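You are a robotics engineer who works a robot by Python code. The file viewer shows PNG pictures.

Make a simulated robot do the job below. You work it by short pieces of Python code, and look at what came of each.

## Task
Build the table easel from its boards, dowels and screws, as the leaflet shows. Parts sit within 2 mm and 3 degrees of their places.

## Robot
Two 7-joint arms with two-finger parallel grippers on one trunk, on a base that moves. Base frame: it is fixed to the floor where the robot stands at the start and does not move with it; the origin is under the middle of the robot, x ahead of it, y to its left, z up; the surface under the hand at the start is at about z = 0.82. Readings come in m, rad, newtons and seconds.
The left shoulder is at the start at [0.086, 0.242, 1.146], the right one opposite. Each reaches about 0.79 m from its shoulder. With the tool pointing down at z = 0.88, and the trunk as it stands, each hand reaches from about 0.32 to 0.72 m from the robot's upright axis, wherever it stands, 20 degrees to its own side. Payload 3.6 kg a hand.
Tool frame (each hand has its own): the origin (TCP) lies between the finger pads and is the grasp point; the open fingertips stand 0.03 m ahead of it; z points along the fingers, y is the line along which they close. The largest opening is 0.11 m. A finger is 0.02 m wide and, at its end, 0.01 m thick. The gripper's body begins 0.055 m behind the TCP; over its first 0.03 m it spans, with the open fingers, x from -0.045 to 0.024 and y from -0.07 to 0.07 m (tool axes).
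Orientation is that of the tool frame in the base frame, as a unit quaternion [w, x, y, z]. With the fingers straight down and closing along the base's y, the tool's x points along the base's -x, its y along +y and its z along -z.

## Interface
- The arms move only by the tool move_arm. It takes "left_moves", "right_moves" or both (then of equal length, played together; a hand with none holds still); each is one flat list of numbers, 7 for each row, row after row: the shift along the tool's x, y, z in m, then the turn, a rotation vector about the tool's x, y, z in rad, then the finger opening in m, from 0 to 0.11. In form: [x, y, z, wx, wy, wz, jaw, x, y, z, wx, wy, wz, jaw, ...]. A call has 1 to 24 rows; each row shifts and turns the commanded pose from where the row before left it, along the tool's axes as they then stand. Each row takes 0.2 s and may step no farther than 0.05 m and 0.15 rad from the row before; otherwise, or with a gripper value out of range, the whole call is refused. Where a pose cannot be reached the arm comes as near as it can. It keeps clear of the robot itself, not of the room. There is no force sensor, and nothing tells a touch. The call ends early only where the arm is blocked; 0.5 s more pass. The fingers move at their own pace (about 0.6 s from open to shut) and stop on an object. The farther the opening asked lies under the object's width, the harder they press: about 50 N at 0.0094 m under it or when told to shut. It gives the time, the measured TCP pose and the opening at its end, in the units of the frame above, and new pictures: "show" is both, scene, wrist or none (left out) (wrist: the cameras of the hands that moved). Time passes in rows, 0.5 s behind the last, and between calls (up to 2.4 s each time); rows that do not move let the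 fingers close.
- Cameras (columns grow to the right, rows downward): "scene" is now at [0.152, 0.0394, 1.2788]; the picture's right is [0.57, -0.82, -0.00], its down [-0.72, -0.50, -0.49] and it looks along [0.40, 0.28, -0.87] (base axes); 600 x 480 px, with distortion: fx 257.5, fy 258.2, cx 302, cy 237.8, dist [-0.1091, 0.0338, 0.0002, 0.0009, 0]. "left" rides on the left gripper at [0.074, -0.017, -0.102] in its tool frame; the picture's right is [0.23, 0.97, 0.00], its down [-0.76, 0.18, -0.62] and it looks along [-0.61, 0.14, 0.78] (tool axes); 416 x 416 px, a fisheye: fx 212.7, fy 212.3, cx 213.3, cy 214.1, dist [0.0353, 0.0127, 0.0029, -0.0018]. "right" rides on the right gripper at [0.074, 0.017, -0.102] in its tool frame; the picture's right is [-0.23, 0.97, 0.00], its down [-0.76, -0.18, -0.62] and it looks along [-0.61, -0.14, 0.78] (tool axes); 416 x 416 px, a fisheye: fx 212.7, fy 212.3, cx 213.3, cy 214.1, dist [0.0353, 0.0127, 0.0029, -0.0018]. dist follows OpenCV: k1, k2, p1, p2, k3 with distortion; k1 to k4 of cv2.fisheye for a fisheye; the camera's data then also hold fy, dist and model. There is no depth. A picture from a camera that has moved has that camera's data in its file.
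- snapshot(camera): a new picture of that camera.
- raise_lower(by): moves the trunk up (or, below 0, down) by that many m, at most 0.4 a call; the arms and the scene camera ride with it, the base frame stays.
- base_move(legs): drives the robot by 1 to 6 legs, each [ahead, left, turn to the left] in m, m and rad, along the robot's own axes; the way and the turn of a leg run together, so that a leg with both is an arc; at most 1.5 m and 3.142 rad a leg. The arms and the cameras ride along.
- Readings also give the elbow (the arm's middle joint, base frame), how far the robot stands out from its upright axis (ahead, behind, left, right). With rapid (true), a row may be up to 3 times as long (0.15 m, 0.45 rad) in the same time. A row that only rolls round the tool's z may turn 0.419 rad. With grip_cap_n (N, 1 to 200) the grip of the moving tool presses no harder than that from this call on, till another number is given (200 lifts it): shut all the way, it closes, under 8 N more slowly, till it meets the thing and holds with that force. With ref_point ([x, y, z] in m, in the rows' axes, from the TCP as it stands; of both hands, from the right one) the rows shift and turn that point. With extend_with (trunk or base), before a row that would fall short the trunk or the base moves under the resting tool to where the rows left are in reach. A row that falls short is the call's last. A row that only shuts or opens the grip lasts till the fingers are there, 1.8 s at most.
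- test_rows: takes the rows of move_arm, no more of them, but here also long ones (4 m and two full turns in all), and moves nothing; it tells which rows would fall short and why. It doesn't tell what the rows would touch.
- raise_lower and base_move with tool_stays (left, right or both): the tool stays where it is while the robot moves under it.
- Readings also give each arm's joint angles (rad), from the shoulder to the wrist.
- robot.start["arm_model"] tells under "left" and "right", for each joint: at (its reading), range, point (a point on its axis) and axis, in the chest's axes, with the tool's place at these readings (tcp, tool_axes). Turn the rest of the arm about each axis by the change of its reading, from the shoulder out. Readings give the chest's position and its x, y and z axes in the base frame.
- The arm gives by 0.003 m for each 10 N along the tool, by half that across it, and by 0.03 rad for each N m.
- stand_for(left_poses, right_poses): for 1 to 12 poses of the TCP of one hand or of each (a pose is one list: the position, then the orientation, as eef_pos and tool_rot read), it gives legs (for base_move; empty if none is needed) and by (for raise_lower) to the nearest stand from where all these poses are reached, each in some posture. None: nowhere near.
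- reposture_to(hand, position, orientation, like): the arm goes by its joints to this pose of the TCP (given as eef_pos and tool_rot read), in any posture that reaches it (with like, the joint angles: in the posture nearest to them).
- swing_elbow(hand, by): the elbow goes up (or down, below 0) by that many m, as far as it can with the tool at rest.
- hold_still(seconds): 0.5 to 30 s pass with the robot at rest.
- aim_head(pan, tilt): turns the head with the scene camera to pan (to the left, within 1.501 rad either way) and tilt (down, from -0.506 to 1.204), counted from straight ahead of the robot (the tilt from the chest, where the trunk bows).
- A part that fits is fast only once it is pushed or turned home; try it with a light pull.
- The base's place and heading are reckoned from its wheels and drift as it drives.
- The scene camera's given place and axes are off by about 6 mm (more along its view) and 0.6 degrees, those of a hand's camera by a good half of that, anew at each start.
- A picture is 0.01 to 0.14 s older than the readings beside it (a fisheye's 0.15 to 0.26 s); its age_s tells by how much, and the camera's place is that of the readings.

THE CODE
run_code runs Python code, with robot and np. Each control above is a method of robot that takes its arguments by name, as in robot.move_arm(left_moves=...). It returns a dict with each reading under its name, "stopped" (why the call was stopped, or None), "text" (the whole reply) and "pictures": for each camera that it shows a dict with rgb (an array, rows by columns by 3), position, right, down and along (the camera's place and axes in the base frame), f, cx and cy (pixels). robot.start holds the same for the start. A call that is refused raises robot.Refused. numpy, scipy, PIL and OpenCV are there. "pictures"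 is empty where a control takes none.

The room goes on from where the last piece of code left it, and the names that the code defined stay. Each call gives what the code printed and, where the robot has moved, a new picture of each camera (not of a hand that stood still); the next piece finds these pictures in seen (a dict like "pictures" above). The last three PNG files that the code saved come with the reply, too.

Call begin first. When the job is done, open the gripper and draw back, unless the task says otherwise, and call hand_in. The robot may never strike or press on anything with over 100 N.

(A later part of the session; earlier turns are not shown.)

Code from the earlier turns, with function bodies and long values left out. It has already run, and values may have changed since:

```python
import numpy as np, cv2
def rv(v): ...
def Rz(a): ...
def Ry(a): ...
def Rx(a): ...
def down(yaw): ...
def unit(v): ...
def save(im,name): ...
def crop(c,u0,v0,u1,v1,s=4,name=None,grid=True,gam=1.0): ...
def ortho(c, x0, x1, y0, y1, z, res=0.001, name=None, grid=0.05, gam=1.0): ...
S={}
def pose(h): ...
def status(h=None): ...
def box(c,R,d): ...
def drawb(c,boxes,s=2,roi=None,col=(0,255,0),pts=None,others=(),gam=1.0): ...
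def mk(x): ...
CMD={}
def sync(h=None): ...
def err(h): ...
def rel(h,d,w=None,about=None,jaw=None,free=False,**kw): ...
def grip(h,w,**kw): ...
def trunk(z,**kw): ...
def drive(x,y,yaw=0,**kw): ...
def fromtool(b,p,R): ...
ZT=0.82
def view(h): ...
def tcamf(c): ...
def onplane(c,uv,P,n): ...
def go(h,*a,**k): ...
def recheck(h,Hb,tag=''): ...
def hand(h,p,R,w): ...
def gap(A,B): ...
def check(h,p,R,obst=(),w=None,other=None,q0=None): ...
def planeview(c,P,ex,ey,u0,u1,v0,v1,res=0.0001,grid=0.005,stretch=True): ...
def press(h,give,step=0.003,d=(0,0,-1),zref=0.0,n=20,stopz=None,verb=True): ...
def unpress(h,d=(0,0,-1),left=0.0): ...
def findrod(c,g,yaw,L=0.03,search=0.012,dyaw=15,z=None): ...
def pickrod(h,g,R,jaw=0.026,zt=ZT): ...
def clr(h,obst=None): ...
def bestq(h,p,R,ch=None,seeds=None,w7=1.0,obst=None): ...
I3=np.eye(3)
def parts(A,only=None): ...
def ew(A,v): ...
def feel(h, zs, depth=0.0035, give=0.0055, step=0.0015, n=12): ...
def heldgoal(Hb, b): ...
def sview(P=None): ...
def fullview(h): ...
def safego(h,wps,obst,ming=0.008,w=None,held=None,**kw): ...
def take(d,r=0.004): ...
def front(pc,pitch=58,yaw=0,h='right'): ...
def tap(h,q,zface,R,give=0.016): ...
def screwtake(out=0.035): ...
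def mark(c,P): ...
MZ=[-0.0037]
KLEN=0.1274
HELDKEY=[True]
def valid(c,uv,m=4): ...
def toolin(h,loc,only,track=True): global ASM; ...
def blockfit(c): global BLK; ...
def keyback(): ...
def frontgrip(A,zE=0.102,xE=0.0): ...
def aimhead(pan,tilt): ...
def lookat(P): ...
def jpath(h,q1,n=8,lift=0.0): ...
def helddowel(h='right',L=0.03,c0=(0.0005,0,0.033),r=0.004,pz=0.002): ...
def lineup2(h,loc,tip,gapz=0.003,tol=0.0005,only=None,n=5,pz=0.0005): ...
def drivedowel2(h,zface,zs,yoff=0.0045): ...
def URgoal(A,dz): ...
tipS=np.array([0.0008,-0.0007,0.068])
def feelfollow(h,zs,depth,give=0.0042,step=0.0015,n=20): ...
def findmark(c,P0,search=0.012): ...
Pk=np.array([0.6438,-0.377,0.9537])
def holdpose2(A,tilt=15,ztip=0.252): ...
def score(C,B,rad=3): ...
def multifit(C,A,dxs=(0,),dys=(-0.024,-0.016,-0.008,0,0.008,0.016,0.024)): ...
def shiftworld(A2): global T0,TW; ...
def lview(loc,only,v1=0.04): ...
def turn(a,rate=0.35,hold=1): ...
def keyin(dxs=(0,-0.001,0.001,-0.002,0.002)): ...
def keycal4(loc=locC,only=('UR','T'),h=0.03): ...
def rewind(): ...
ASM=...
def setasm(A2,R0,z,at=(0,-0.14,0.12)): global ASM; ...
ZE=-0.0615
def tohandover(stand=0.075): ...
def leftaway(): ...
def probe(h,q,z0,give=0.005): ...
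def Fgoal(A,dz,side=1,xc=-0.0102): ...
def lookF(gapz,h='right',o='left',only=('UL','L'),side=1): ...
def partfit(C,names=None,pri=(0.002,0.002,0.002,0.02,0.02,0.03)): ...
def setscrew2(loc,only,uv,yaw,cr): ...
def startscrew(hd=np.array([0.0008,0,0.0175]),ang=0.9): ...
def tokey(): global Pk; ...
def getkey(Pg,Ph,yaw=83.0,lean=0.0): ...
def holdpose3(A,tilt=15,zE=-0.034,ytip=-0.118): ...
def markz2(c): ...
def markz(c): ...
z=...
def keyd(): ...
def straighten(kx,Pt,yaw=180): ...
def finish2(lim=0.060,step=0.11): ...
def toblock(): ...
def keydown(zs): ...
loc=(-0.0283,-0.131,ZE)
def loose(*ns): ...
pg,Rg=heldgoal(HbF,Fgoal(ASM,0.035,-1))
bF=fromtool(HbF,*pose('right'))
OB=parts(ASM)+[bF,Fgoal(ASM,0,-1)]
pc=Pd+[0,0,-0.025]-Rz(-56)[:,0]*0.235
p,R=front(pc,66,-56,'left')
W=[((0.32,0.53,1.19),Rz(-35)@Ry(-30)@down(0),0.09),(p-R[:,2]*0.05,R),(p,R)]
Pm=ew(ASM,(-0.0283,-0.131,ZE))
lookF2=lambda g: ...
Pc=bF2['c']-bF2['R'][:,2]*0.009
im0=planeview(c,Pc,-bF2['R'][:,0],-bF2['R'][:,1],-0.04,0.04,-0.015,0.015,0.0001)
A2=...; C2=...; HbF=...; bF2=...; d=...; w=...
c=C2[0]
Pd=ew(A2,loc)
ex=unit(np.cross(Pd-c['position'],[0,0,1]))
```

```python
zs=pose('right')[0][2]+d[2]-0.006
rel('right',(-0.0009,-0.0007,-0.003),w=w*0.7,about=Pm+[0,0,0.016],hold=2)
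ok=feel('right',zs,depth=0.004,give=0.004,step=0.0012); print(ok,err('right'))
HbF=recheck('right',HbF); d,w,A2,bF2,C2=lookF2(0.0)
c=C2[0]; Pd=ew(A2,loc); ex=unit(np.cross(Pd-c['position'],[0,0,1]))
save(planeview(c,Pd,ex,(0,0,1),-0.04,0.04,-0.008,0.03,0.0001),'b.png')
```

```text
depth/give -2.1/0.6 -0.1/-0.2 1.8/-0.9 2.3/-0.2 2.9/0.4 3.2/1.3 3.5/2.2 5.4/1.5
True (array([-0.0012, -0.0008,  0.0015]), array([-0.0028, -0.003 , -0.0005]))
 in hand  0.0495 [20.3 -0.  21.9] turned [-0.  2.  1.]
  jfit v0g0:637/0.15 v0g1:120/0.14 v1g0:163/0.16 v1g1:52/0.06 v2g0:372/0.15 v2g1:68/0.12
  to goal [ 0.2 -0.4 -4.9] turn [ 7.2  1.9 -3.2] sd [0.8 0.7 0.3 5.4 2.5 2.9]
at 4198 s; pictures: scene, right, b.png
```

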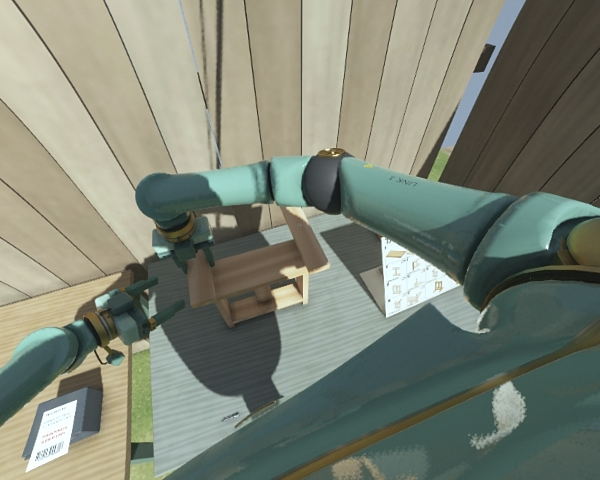

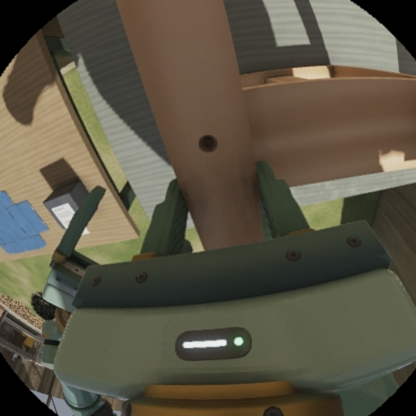

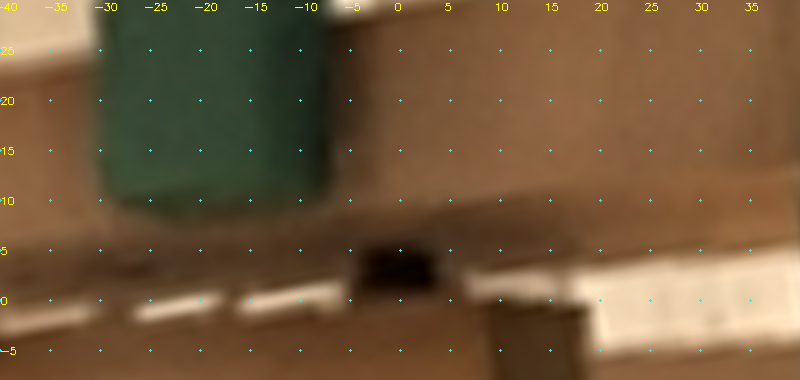

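```python
zhome=pose('right')[0][2]+d[2]
press('right',0.012,step=0.0022,zref=zhome); print(err('right'))
unpress('right',left=0.001)
HbF=recheck('right',HbF); d,w,A2,bF2,C2=lookF2(0.0)
grip('right',0.075); sync('right'); rel('right',(0,0,0.045),step=0.02,free=True)
tap('right',ew(A2,(-0.024,-0.131,ZE)),1.1806,down(180),give=0.015)
ASM['has']=['L','M','T','UL','UR','FL','FR']; setasm(A2,Rx(180),ZT+0.2811,at=(0,-0.131,ZE))
cl=fullview('left'); cr=fullview('right'); cs=sview((0.48,0.2,1.05))
A2,G,C2=partfit([cl,cr,cs],['FL','FR'])
c=C2[0]; Pd=ew(A2,loc); ex=unit(np.cross(Pd-c['position'],[0,0,1]))
save(planeview(c,Pd,ex,(0,0,1),-0.055,0.04,-0.015,0.03,0.00012),'b.png')
```

```text
(z,give) 4.5/3.3 3.0/4.0 2.8/6.0 1.4/6.8 1.9/9.5 1.4/11.2 1.4/12.5 lat [-0.5  0.3]
(array([-0.0005,  0.0003,  0.0125]), array([-0.0031, -0.005 , -0.0005]))
 in hand  0.0495 [20.3 -0.1 22.2] turned [-0.  5.  1.]
  jfit v0g0:614/0.13 v0g1:99/0.18 v1g0:155/0.14 v1g1:50/0.06 v2g0:371/0.16 v2g1:73/0.15
  to goal [-0.9 -0.5  0.9] turn [ 5.2  4.5 -2.6] sd [0.5 0.7 0.3 6.  2.5 3. ]
  (z,give) 1.7/0.2 -1.4/-0.4 -1.4/2.1 -1.4/4.6 -1.5/7.0 -1.5/9.5 -1.5/12.0 -1.5/14.5 lat [-0.   0.2]
 ASM [0.5092 0.2013 1.1011] yaw -1.18
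  FL [-0.9  0.4  0.8] [-12.   1.  -2.]
  FR [-1.4  0.1  0.7] [-5.  1. -0.]
at 4213 s; pictures: scene, right, b.png
```

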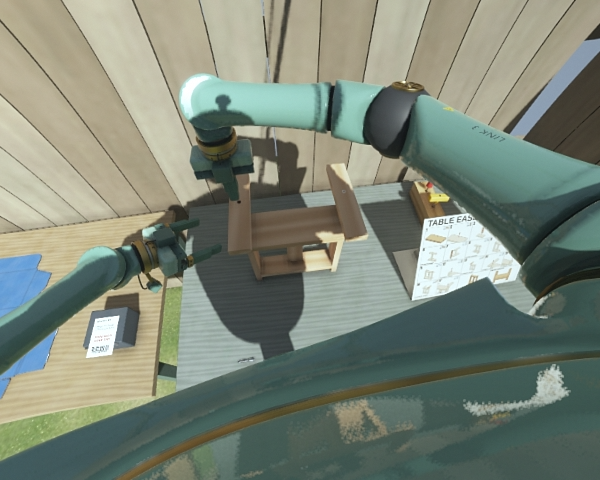

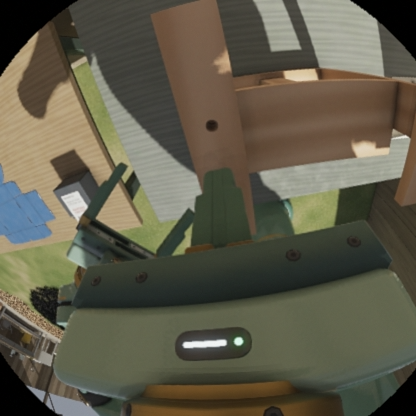

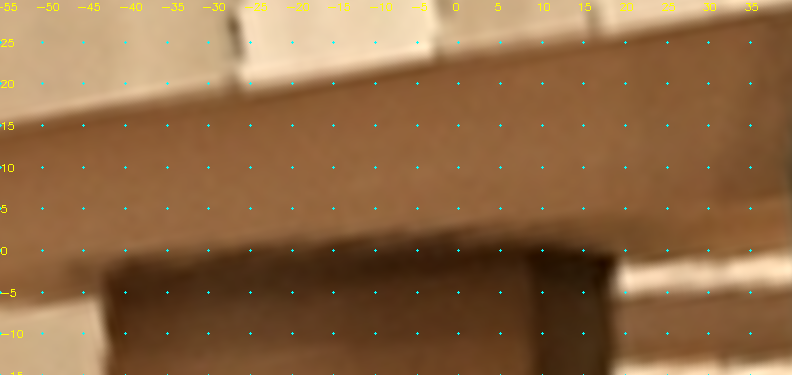

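```python
p,R=CMD['left']; OB=parts(ASM)
safego('left',[(p-R[:,2]*0.05,R),((0.31,0.53,1.19),Rz(-35)@Ry(-30)@down(0),0.022),((0.26,0.52,1.17),down(-30))],OB,ming=0.012)
safego('right',[(CMD['right'][0]+[0,0,0.03],down(150)),((0.45,0.18,1.35),down(80)),((0.44,0.09,1.37),down(35),0.024)],OB)
drive(0,0.22,10); trunk(1.45)
g=np.array([0.2095,0.394])
safego('left',[((0.22,0.42,1.02),down(-80)),((g[0],g[1]-0.012,ZT+0.10),down(-90),0.022)],OB,hold=2)
c=view('left'); cen,w2,s_,im=findrod(c,g,-90,0.05,0.007,6); print(cen,w2,s_)
save(ortho(c,g[0]-0.02,g[0]+0.02,g[1]-0.04,g[1]+0.04,0.824,0.0001,grid=0.01),'a.png')
```

```text
path: parts 0.030 other hand 0.106 table 0.291 arm 0.173 ik 0.0003 [ 1.18  0.95 -1.74  2.18  1.55 -1.57  1.07]
  path: parts 0.053 other hand 0.181 table 0.414 arm 0.203 ik 0.0001 [ 1.94  0.88 -1.93  1.96  2.28 -1.7   1.11]
  path: parts 0.098 other hand 0.322 table 0.070 arm 0.123 ik 0.0003 [ 0.75  0.55 -1.81  1.81  1.05 -1.4   0.2 ]
[0.2099 0.394  0.824 ] -91.5 0.28234753012657166
at 4228 s; pictures: scene, right, left, a.png
```

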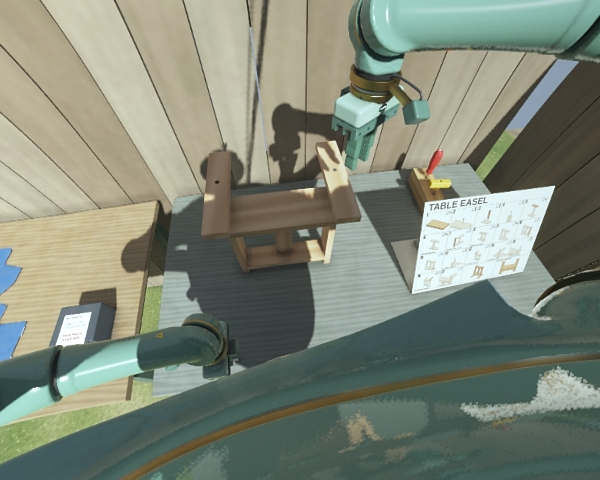

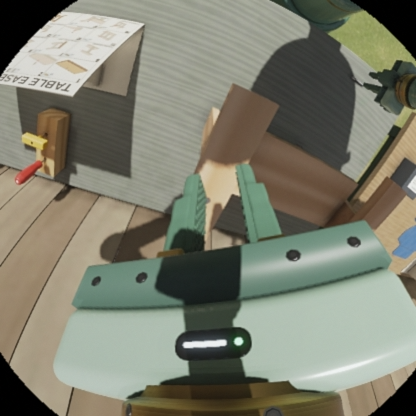

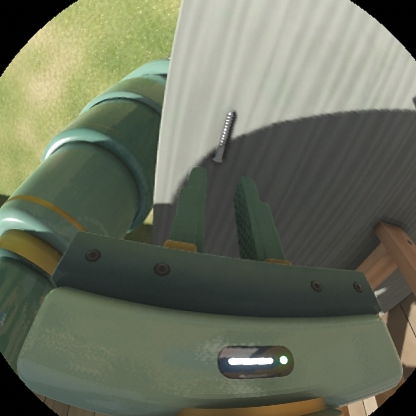

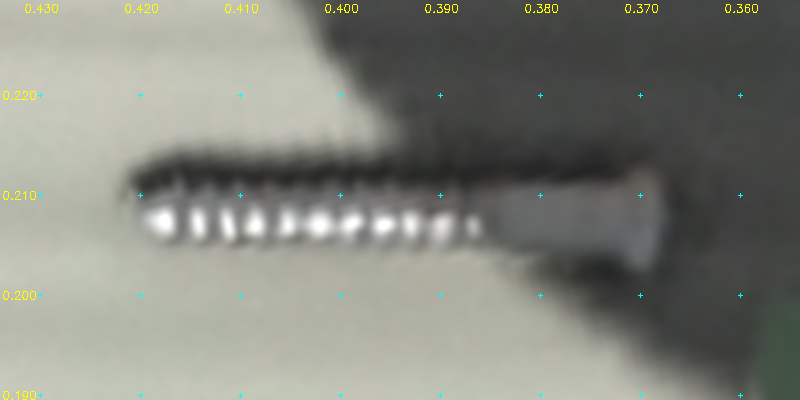

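```python
pickrod('left',np.array([0.2083,0.395,0.824])+Rz(-90.8)[:,0]*-0.010,down(-90.8),jaw=0.022); print(S['left_width'])
if 0.0035<S['left_width']<0.0095:
    rel('left',(0,0.03,0.06),free=True); trunk(1.56)
    tohandover(0.085); d,im=screwtake(); save(im,'a.png'); print(d)
```

```text
picked; off by [ 1.1 -0.   0.1] width 0.0052
0.0052
  path: parts 0.187 other hand 0.249 table 0.547 arm 0.317 ik 0.0000 [ 1.55  0.96 -1.57  2.03  2.28 -1.04  1.19]
  path: parts 0.094 other hand 0.096 table 0.224 arm 0.152 ik 0.0000 [ 1.    0.63 -1.18  1.93  1.81 -1.2  -0.13]
 head by arm [ 2.8 -0.5 51.3] by eye [ 1.5  0.4 51.3] 0.29
[-0.0056  0.0239 -0.024 ]
at 4242 s; pictures: scene, right, left, a.png
```

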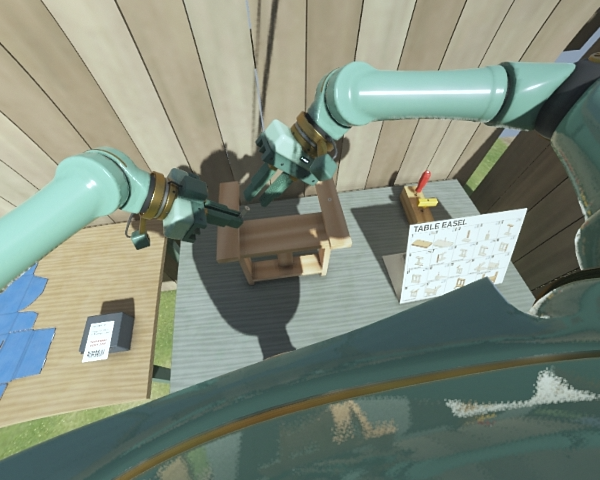

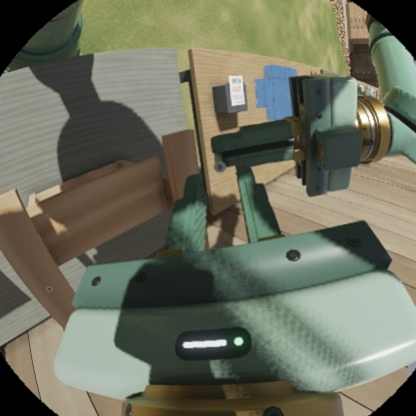

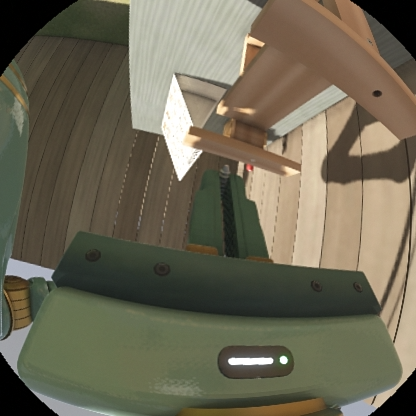

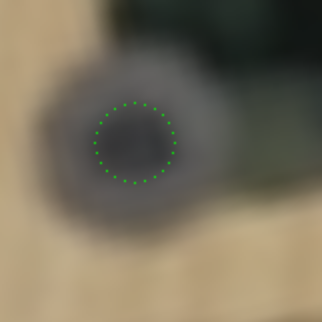

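```python
take(d); leftaway()
locG=(0.0058,-0.131,ZE-0.018); P=ew(ASM,locG); Rr=down(55)
safego('right',[((0.44,0.29,1.34),Rr),((P[0]-0.01,P[1],1.31),Rr)],parts(ASM),step=0.03,hold=2,held=[box((0,0,0.045),I3,(0.008,0.008,0.052))])
cr=fullview('right'); A2=multifit([cr],ASM,dxs=(-0.004,0.004),dys=(-0.004,0.004)); shiftworld(A2)
safego('right',[(P+[0,0,tipS[2]+0.03],Rr)],parts(ASM),step=0.03,hold=2,held=[box((0,0,0.045),I3,(0.008,0.008,0.052))]); status('right')
cr=fullview('right')
save(drawb(cr,[],8,(180,120,260,210),gam=0.7,pts=[cr['tp']+cr['tR']@tipS,cr['tp']+cr['tR']@(tipS-[0,0,0.051])]),'b.png')
```

```text
taken 0.0082
  path: parts 0.126 other hand 0.045 table 0.376 arm 0.189 ik 0.0000 [ 1.03  0.93 -1.43  2.14  1.7  -1.8   1.59]
  path: parts 0.058 other hand 0.118 table 0.419 arm 0.150 ik 0.0000 [ 1.56 -0.07 -1.78  0.9   2.2  -1.68  0.68]
  multifit 0.76(0,-1) 0.76(0,-1) 0.76(0,-1) 0.76(0,-1)
  world moved [-0.   0.7] turn -3.1
  path: parts 0.027 other hand 0.144 table 0.388 arm 0.164 ik 0.0000 [ 1.5  -0.1  -1.79  0.8   2.16 -1.64  0.6 ]
right p [0.5164 0.3318 1.279 ] x [-0.576 -0.818 -0.004] z [ 0.001  0.004 -1.   ] w 0.0081 q [ 1.5  -0.09 -1.79  0.82  2.15 -1.63  0.61] elb [0.3565 0.0981 1.5247]
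t 4255.2 base [-0.      0.2184  0.1725] chest [0.0036 0.2219 1.5513] stopped None
at 4255 s; pictures: scene, right, left, b.png
```

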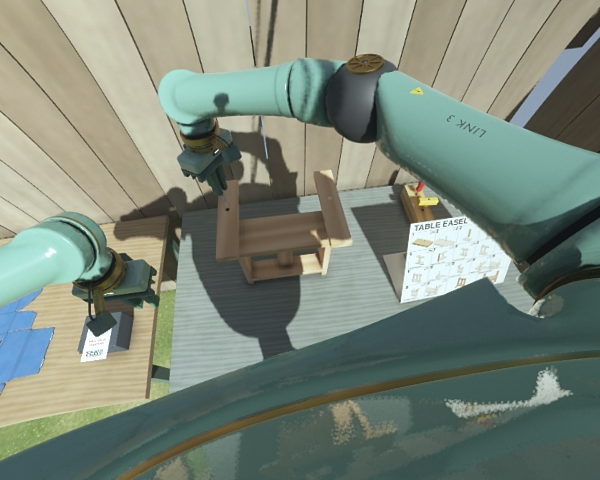

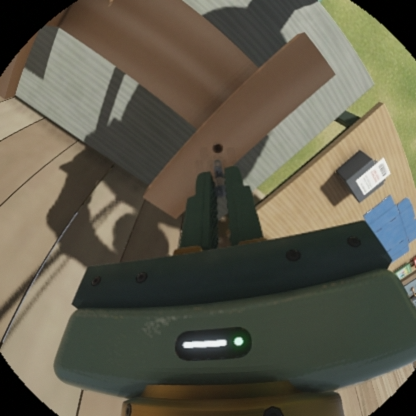

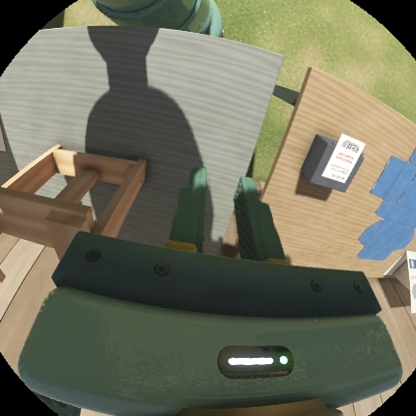

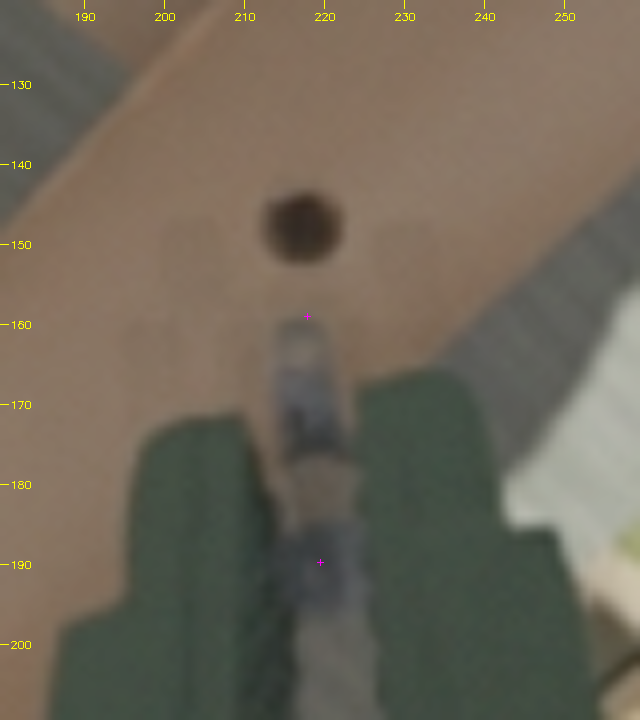

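```python
def setscrew2(loc,only,uv,yaw,cr,hd,zt=0.068):
    P=ew(ASM,loc); ct=tcamf(cr); t2=onplane(ct,uv,(0,0,zt),(0,0,1))[0]; a=unit(t2-hd); print(t2,a)
    Rr=down(yaw); Rr2=rv(np.cross(Rr@a,[0,0,-1]))@Rr
    go('right',[(P+[0,0,0.012]-Rr2@t2,Rr2)],step=0.015,hold=2)
    d,A2,c=lineup2('right',loc,t2,gapz=0.003,only=only,tol=0.0005,n=4)
    save(crop(c,180,120,260,210,8,gam=0.6),'b.png')
    zs=P[2]-(Rr2@t2)[2]
    dep=feelfollow('right',zs,0.03,step=0.0018)
    c=view('right'); save(crop(c,180,120,260,210,8,gam=0.6),'a.png'); return zs,dep
hd=np.array([-0.0002,0,0.0165])
zs,dep=setscrew2(locG,['FR','L'],(217.4,161.7),55,cr,hd,0.067)
if dep>0.017: startscrew(hd)
```

```text
[-0.0011 -0.0016  0.067 ] [-0.0181 -0.0324  0.9993]
  hole from tip [  0.3   0.  -12.4] z 0.2
  hole from tip [ 0.8 -0.4 -3.2] z 0.2
  hole from tip [-1.1  0.3 -2.9] z -0.7
  hole from tip [-0.4 -0.2 -2.2] z -0.7
  hole from tip [ 0.3  0.5 -2.3] z 0.3
  depth/give -0.1/-0.4 -0.1/1.4 2.3/0.8 5.5/-0.6 6.3/0.4 7.7/0.8 11.2/-0.9 12.4/-0.3 13.8/0.1 15.5/0.2 16.4/1.1 19.9/-0.6 20.1/1.0 20.2/2.7 20.6/4.1 21.1/5.4 lat [0.1 0.2]
(array([-0.0005,  0.0001,  0.0028]), array([-0.0011, -0.0004,  0.0018])) 1.3999999999998458
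at 4272 s; pictures: scene, right, b.png, a.png
```

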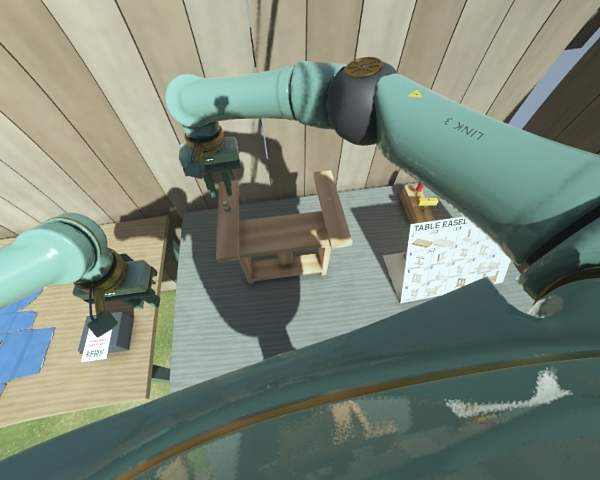

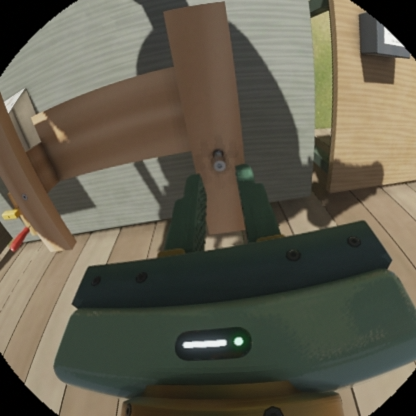

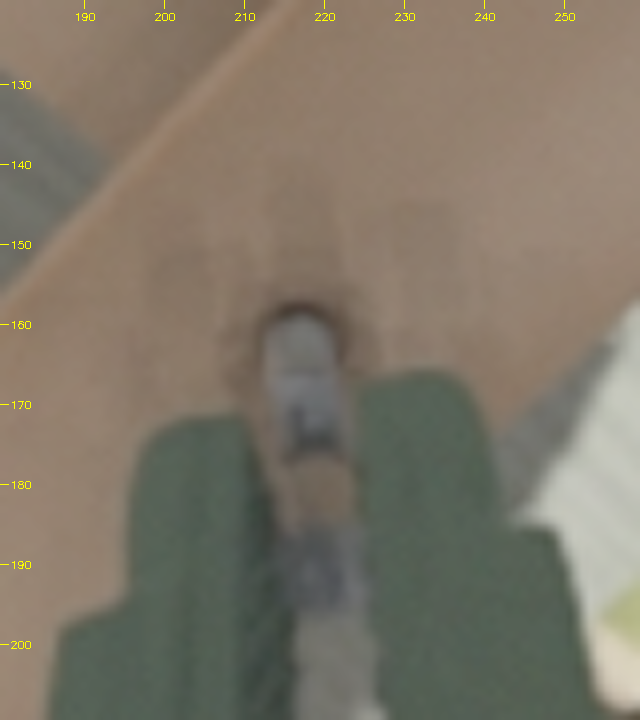

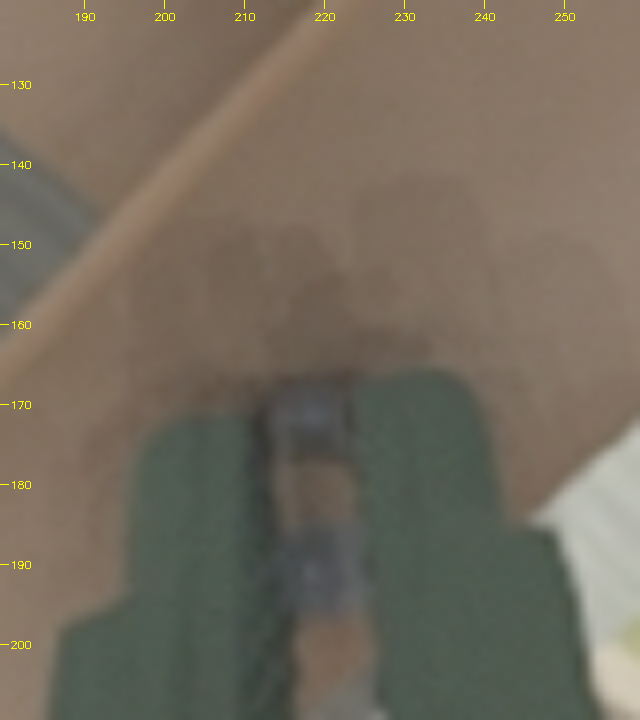

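```python
SCR=[box(ew(ASM,locG)+[0,0,0.016],I3,(0.01,0.01,0.034))]
toblock(); status(); Ph=tokey()
```

```text
path: parts 0.148 other hand 0.105 table 0.394 arm 0.132 ik 0.0000 [ 1.13  1.02 -1.37  2.23  1.9  -1.91  1.62]
  path: parts 0.036 other hand 0.127 table 0.429 arm 0.194 ik 0.0000 [ 1.98  1.   -1.76  2.02  2.48 -1.97  1.04]
left p [0.0277 0.2548 1.1816] x [-0.772 -0.635 -0.001] z [ 0.002 -0.002 -1.   ] w 0.0222 q [ 1.28  1.04 -1.51  2.25  1.9  -1.82  1.6 ] elb [-0.2545  0.3257  1.3976]
right p [ 0.4402 -0.0308  1.3541] x [-0.091 -0.996 -0.01 ] z [ 0.001  0.01  -1.   ] w 0.0236 q [ 2.    1.02 -1.75  2.04  2.49 -1.98  1.06] elb [ 0.5029 -0.3125  1.52  ]
t 4283.4 base [-0.0037 -0.1484  0.8675] chest [ 0.0005 -0.1439  1.4501] stopped None
  path: parts 0.049 other hand 0.391 table 0.200 arm 0.175 ik 0.0001 [ 1.79  1.58 -2.53  1.38  2.   -0.98 -0.59]
  right arm clear 0.176 [ 1.84  1.59 -2.58  1.38  2.   -0.99 -0.58] [ 0.447 -0.476  1.427]
  fit n 180/183 med 0.16 in 0.84 e [ 2.   2.6 -0.1  1.   0.2 -3.1] sd [0.2 0.1 0.4 1.8 2.  2.1]
[ 0.6393 -0.3728  0.8874] [ 0.6394 -0.3717  0.9537] 0.4873475730419159
at 4288 s; pictures: scene, right, left, a.png
```

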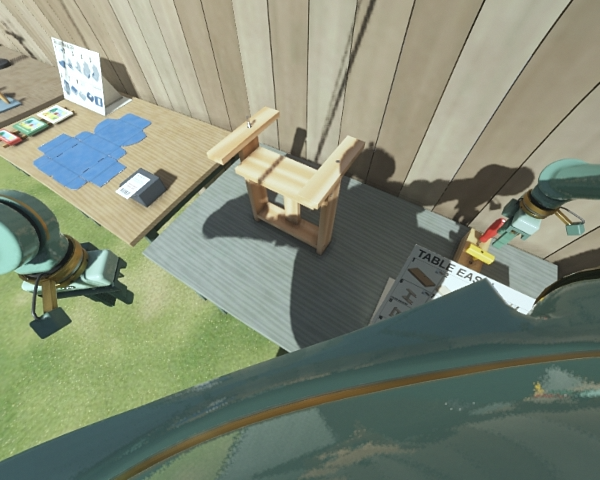

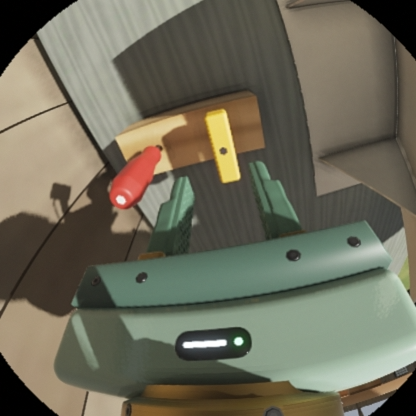

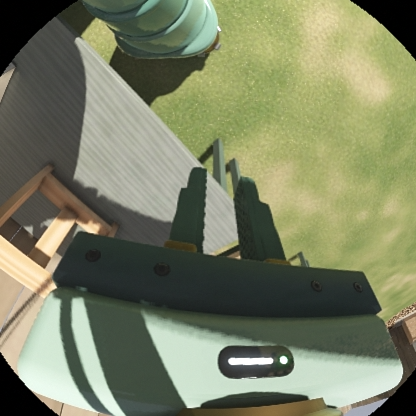

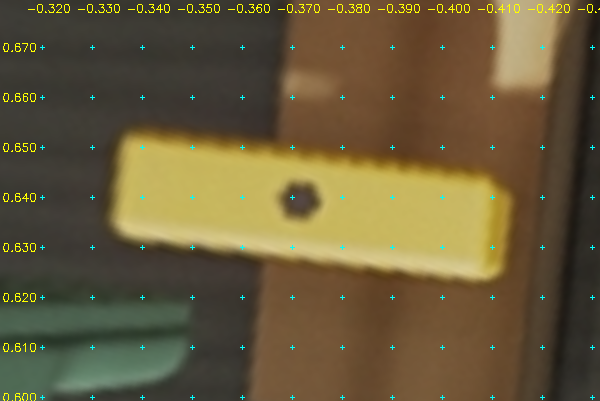

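```python
z=getkey(Pk,Ph,83.2,0.02)
MZ[0]=z; KT=np.array([0.0,-0.0005,MZ[0]+KLEN])
p=CMD['right'][0]
go('right',[((p[0],p[1],1.25),down(82.8)),((0.56,-0.27,1.31),None),((0.47,-0.13,1.35),down(80))],step=0.03); clr('right')
trunk(1.50); print(markz(view('right')))
drive(0.005,0.26,5); status(); print(markz(view('right')))
cl=fullview('left'); A2=multifit([cl],ASM,dxs=(-0.005,0.005),dys=(-0.008,0,0.008)); shiftworld(A2)
OB=parts(ASM)+SCR
for tilt,zE in ((15,-0.03),(10,-0.025),(5,-0.02)):
    ph,Rh=holdpose3(ASM,tilt,zE,-0.120); check('left',ph,Rh,OB,0.096,q0=[0.87,0.48,-0.83,0.81,2.74,-1.74,1.93]); print(gap(hand('left',ph,Rh,0.068),parts(ASM,['FR','L'])))
```

```text
[ 0.6399 -0.372   0.9537] [-1.6508  0.023  77.8214] 0.5227806568145752
[ 0.6396 -0.3717  0.9537] [-1.1976  1.8476 42.091 ] 0.5897083282470703
 at handle [ 0.8099 -0.3234 -3.9704] 0.5285881757736206
0.021 (array([0.0007, 0.0001, 0.0016]), array([ 0.0006, -0.0015, -0.0007]))
  up 9 give [-0.2 -0.7  1.5] mark z -3.0 0.29 0.021
  up 20 give [ 1.1 -0.5  0.4] mark z 15.9 0.28 0.0212
Traceback (most recent call last):
  File "code393", line 1, in <module>
    z=getkey(Pk,Ph,83.2,0.02)
  File "code360", line 15, in getkey
    if sc>0.15 and z>0.002: raise RuntimeError('key creeps')
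                            ^^^^^^^^^^^^^^^^^^^^^^^^^^^^^^^^
RuntimeError: key creeps
at 4295 s; pictures: scene, right
```

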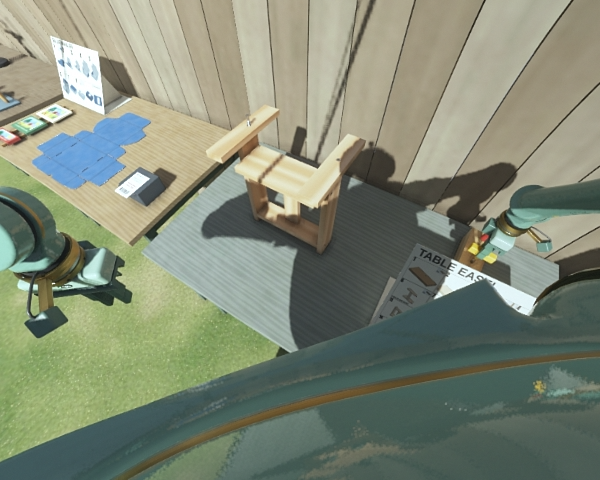

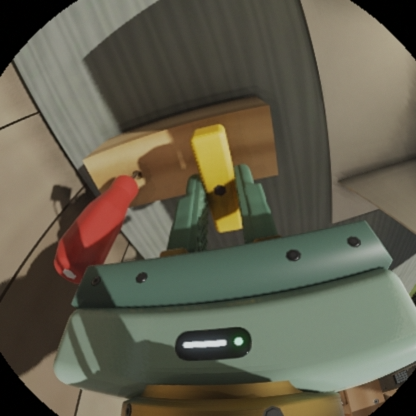

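```python
import inspect, time
status()
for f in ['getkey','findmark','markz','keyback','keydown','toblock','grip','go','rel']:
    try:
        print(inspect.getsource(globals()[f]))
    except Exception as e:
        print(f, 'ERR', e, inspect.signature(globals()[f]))
```

```text
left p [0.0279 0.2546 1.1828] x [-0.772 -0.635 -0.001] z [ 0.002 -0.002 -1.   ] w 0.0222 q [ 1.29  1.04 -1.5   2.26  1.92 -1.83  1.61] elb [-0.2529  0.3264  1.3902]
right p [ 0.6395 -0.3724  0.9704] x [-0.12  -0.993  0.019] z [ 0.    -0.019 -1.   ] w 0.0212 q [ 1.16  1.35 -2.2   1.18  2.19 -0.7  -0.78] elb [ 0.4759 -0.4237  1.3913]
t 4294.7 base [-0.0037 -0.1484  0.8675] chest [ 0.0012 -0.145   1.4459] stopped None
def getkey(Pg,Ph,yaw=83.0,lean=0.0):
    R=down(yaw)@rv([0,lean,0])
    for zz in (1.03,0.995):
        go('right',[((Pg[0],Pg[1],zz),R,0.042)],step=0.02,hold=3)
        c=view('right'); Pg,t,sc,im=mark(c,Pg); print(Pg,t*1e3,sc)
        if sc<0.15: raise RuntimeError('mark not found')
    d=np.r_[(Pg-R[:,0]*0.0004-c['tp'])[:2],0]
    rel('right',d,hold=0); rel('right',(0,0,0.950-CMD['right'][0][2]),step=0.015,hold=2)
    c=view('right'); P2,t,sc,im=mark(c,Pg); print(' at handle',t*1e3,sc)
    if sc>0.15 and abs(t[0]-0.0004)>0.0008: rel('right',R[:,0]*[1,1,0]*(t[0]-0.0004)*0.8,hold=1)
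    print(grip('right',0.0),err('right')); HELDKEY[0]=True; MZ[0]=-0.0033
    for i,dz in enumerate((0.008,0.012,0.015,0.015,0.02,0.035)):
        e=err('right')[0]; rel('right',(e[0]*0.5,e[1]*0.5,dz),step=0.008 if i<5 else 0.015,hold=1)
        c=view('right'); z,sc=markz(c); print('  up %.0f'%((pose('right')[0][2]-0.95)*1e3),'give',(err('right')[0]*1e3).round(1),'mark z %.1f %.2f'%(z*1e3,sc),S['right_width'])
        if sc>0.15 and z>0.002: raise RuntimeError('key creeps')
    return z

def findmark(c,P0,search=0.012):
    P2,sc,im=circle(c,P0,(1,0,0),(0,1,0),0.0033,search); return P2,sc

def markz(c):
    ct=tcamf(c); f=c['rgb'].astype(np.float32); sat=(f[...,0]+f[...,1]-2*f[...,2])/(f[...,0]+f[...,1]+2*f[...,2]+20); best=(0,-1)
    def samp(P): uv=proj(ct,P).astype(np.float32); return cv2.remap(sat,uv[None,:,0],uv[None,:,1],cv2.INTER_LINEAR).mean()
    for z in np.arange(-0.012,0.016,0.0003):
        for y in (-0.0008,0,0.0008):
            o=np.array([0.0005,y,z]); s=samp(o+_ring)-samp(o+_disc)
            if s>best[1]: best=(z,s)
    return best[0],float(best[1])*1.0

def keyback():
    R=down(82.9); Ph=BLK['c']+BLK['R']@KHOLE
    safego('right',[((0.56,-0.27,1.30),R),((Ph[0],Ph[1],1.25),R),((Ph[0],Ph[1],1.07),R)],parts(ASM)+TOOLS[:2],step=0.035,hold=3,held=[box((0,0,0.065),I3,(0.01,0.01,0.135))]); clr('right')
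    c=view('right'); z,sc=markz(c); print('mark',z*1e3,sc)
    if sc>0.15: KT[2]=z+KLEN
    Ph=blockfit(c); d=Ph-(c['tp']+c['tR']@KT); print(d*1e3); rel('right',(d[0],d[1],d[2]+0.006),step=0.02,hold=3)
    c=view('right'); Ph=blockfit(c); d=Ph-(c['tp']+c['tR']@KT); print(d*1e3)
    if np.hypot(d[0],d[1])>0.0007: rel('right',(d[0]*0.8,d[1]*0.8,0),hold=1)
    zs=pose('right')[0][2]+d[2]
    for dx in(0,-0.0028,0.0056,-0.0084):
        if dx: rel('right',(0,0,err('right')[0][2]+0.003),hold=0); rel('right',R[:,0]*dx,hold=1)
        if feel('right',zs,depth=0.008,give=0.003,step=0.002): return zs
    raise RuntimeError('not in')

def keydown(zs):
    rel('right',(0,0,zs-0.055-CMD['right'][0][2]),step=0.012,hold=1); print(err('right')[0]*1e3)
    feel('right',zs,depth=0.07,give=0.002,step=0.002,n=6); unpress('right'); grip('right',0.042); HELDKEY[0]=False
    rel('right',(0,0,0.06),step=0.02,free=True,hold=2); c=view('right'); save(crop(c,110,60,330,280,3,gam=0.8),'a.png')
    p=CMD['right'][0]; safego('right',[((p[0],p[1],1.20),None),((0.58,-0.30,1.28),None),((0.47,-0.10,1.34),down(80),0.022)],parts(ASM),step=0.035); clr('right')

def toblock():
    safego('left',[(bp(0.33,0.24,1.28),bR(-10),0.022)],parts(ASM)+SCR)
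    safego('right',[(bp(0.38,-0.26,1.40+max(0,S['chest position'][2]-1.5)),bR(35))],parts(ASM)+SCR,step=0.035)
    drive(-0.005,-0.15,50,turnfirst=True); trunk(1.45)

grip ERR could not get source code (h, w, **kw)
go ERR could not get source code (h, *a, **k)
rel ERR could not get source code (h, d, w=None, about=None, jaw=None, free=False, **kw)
at 4295 s; pictures: none, as the robot has not moved
```

```python
print(grip('right',0.042)); HELDKEY[0]=False
rel('right',(0,0,0.045),step=0.02,free=True,hold=2)
c=view('right'); 
Pk=np.array([0.6394,-0.3717,0.9537]); Ph=np.array([0.6393,-0.3728,0.8874])
print(findmark(c,Pk)); print(blockfit(c))
save(crop(c,110,60,330,280,3,gam=0.8),'a.png')
status()
```

```text
0.0421
(array([ 0.6374, -0.379 ,  0.9537]), 0.4869714379310608)
  fit n 165/170 med 0.19 in 0.88 e [-0.9 -1.9  0.3  0.9 -0.5  0.7] sd [0.2 0.1 0.4 1.7 2.  1.9]
[ 0.6384 -0.3747  0.8878]
left p [0.0277 0.2545 1.1829] x [-0.772 -0.635 -0.001] z [ 0.002 -0.002 -1.   ] w 0.0222 q [ 1.29  1.04 -1.5   2.26  1.92 -1.83  1.61] elb [-0.2529  0.3264  1.3902]
right p [ 0.6382 -0.3734  1.0163] x [-0.12  -0.993  0.019] z [ 0.    -0.019 -1.   ] w 0.0421 q [ 1.3   1.5  -2.16  1.33  2.02 -0.86 -0.61] elb [ 0.4599 -0.456   1.4167]
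t 4296.7 base [-0.0037 -0.1484  0.8675] chest [ 0.0008 -0.1451  1.4459] stopped None
at 4297 s; pictures: scene, right, a.png
```

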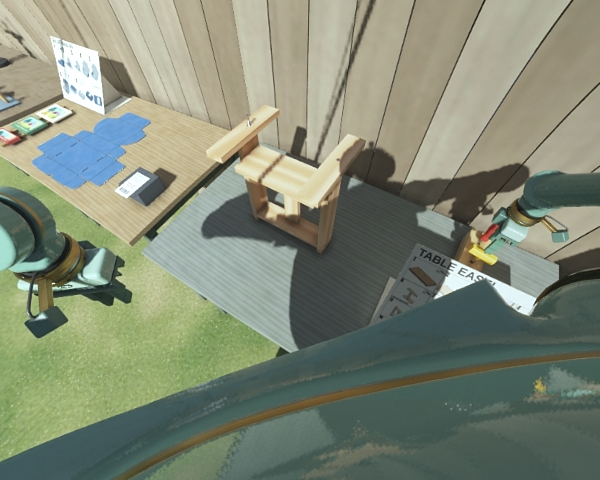

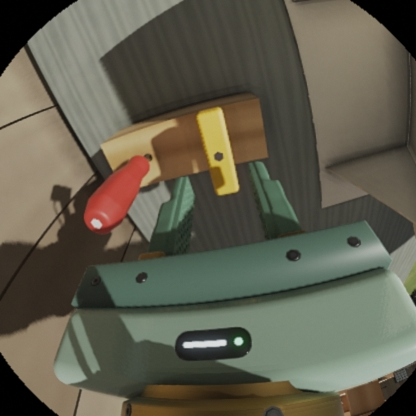

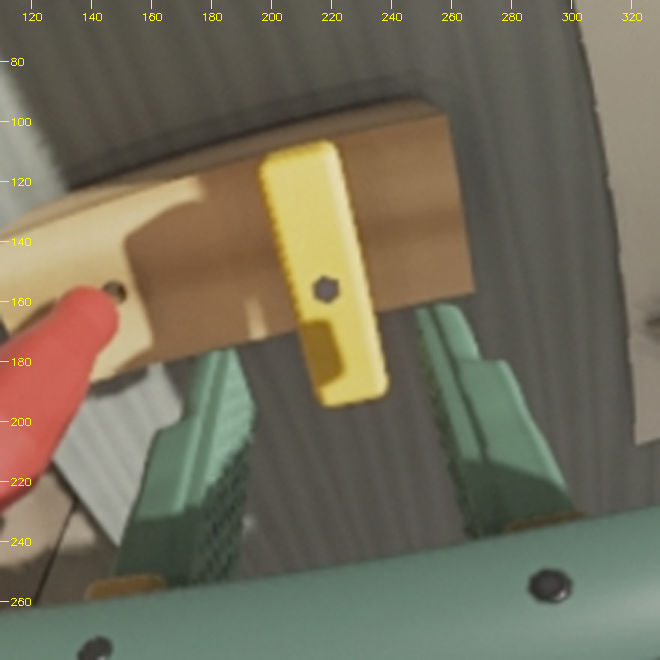

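```python
R=down(83.2)
for zz in (1.03,0.995):
    go('right',[((0.6378,-0.377,zz),R,0.042)],step=0.02,hold=3)
    c=view('right'); P,sc=findmark(c,np.array([0.6374,-0.378,0.9537])); Ph=blockfit(c); print(P,sc,Ph,(P-Ph)*1e3)
save(crop(c,110,60,330,280,3,gam=0.8),'a.png')
```

```text
  fit n 162/170 med 0.16 in 0.87 e [ 1.3  1.6 -0.   0.7 -0.  -1.2] sd [0.2 0.1 0.4 1.8 2.  2.1]
[ 0.6385 -0.3777  0.9537] 0.4999447762966156 [ 0.6397 -0.373   0.8875] [-1.2276 -4.7263 66.1809]
  fit n 153/164 med 0.15 in 0.90 e [-0.  -0.3  0.2  1.1 -0.3 -0.5] sd [0.2 0.1 0.3 1.7 2.  1.8]
[ 0.6386 -0.3776  0.9537] 0.4422552287578583 [ 0.6397 -0.3733  0.8877] [-1.0739 -4.3269 65.9836]
at 4299 s; pictures: scene, right, a.png
```

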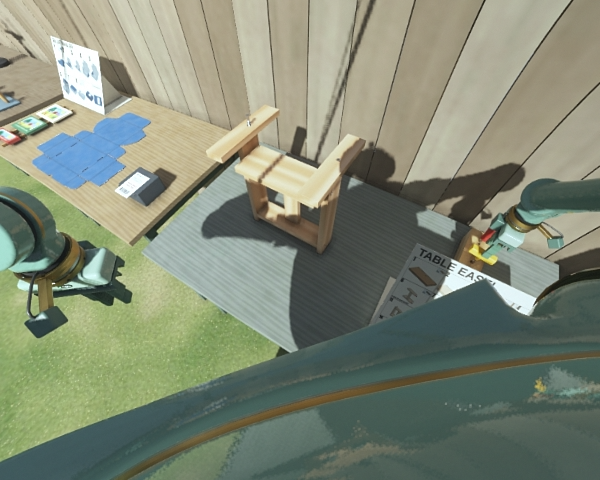

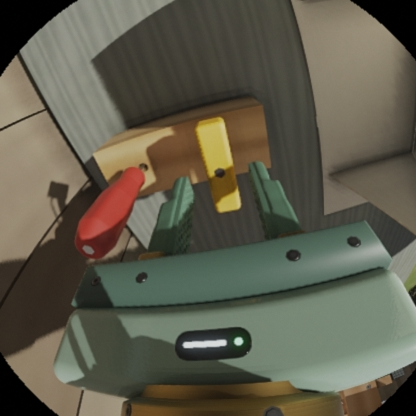

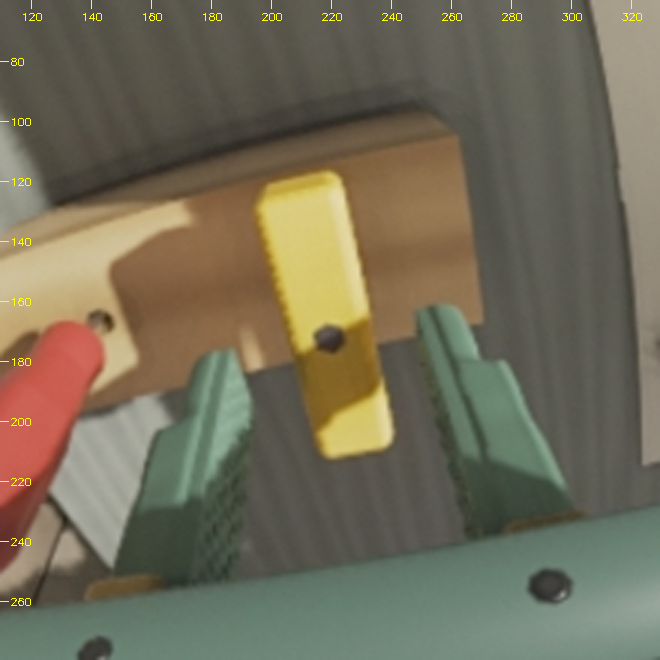

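```python
def getkey2(Pg,Ph,yaw=83.2,lean=0.0,zg=0.950):
    R=down(yaw)@rv([0,lean,0]); 
    Pm=Ph-np.array([0,0,0.03])
    tgt=Pg-R[:,2]*(0.9537-zg)*-1-R[:,0]*0.0004
    go('right',[(tgt-R[:,2]*0.045,R,0.042)],step=0.02,hold=2)
    c=view('right'); P,t,sc,im=mark(c,Pg); print(P,t*1e3,sc)
    go('right',[(tgt+np.r_[(P-Pg)[:2],0],R,0.042)],step=0.015,hold=2)
    c=view('right'); P2,t,sc,im=mark(c,P); print(' at handle',t*1e3,sc)
    if sc>0.15 and abs(t[0]-0.0004)>0.0008: rel('right',R[:,0]*[1,1,0]*(t[0]-0.0004)*0.8,hold=1)
    print(grip('right',0.0),err('right')); HELDKEY[0]=True; MZ[0]=-0.0033
    c=view('right'); print('mark',markz(c))
    p=CMD['right'][0]; 
    go('right',[(np.r_[Ph[:2]-down(yaw)[:2,0]*0.0004,p[2]],down(yaw))],step=0.002,hold=2)
    print('upright',err('right')); c=view('right'); print('mark',markz(c),S['right_width'])
Ph=np.array([0.6397,-0.3732,0.8876]); Pk=np.array([0.6386,-0.3776,0.9537])
getkey2(Pk,Ph,83.2,-0.045)
```

```text
[ 0.6391 -0.3777  0.9537] [ 1.7562  0.79   42.3749] 0.48093631863594055
 at handle [ 2.697   2.2774 -4.4785] 0.498954176902771
0.0213 (array([-0.0002,  0.0002,  0.0004]), array([ 0.0065,  0.003 , -0.0002]))
mark (np.float64(-0.004200000000000002), 0.28655722737312317)
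upright (array([ 0.0002, -0.0001,  0.0003]), array([ 0.0006, -0.001 , -0.0017]))
mark (np.float64(-0.005700000000000002), 0.28743135929107666) 0.0213
at 4303 s; pictures: scene, right
```

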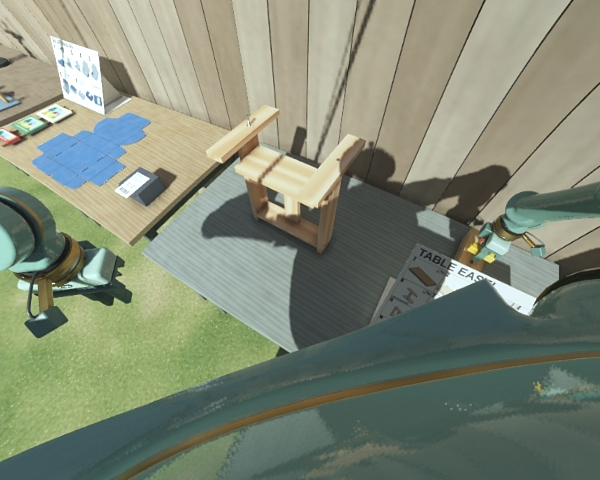

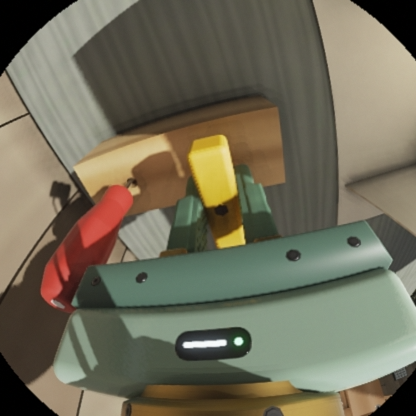

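```python
for i,dz in enumerate((0.005,0.008,0.012,0.015,0.015,0.02,0.03)):
    e=err('right')[0]; rel('right',(e[0]*0.5,e[1]*0.5,dz),step=0.006 if i<6 else 0.015,hold=1)
    c=view('right'); z,sc=markz(c); print('  up %.0f'%((pose('right')[0][2]-0.95)*1e3),'give',(err('right')[0]*1e3).round(1),'mark z %.1f %.2f'%(z*1e3,sc),S['right_width'])
    if sc>0.15 and z>0.002: print('creep'); break
save(crop(c,110,60,330,280,3,gam=0.8),'a.png')
```

```text
up 4 give [ 0.3 -0.3 -0.5] mark z -5.7 0.28 0.0213
  up 13 give [-0.3  0.4  0.2] mark z -5.7 0.27 0.0213
  up 26 give [0.2 0.4 1.3] mark z -5.7 0.27 0.0213
  up 41 give [0.2 0.9 1.1] mark z -5.7 0.27 0.0213
  up 56 give [-0.5  0.5  1. ] mark z -5.7 0.27 0.0213
  up 74 give [ 0.4  0.4 -0.6] mark z -5.7 0.26 0.0213
  up 105 give [0.5 0.6 0.2] mark z -5.7 0.28 0.0213
at 4311 s; pictures: scene, right, a.png
```

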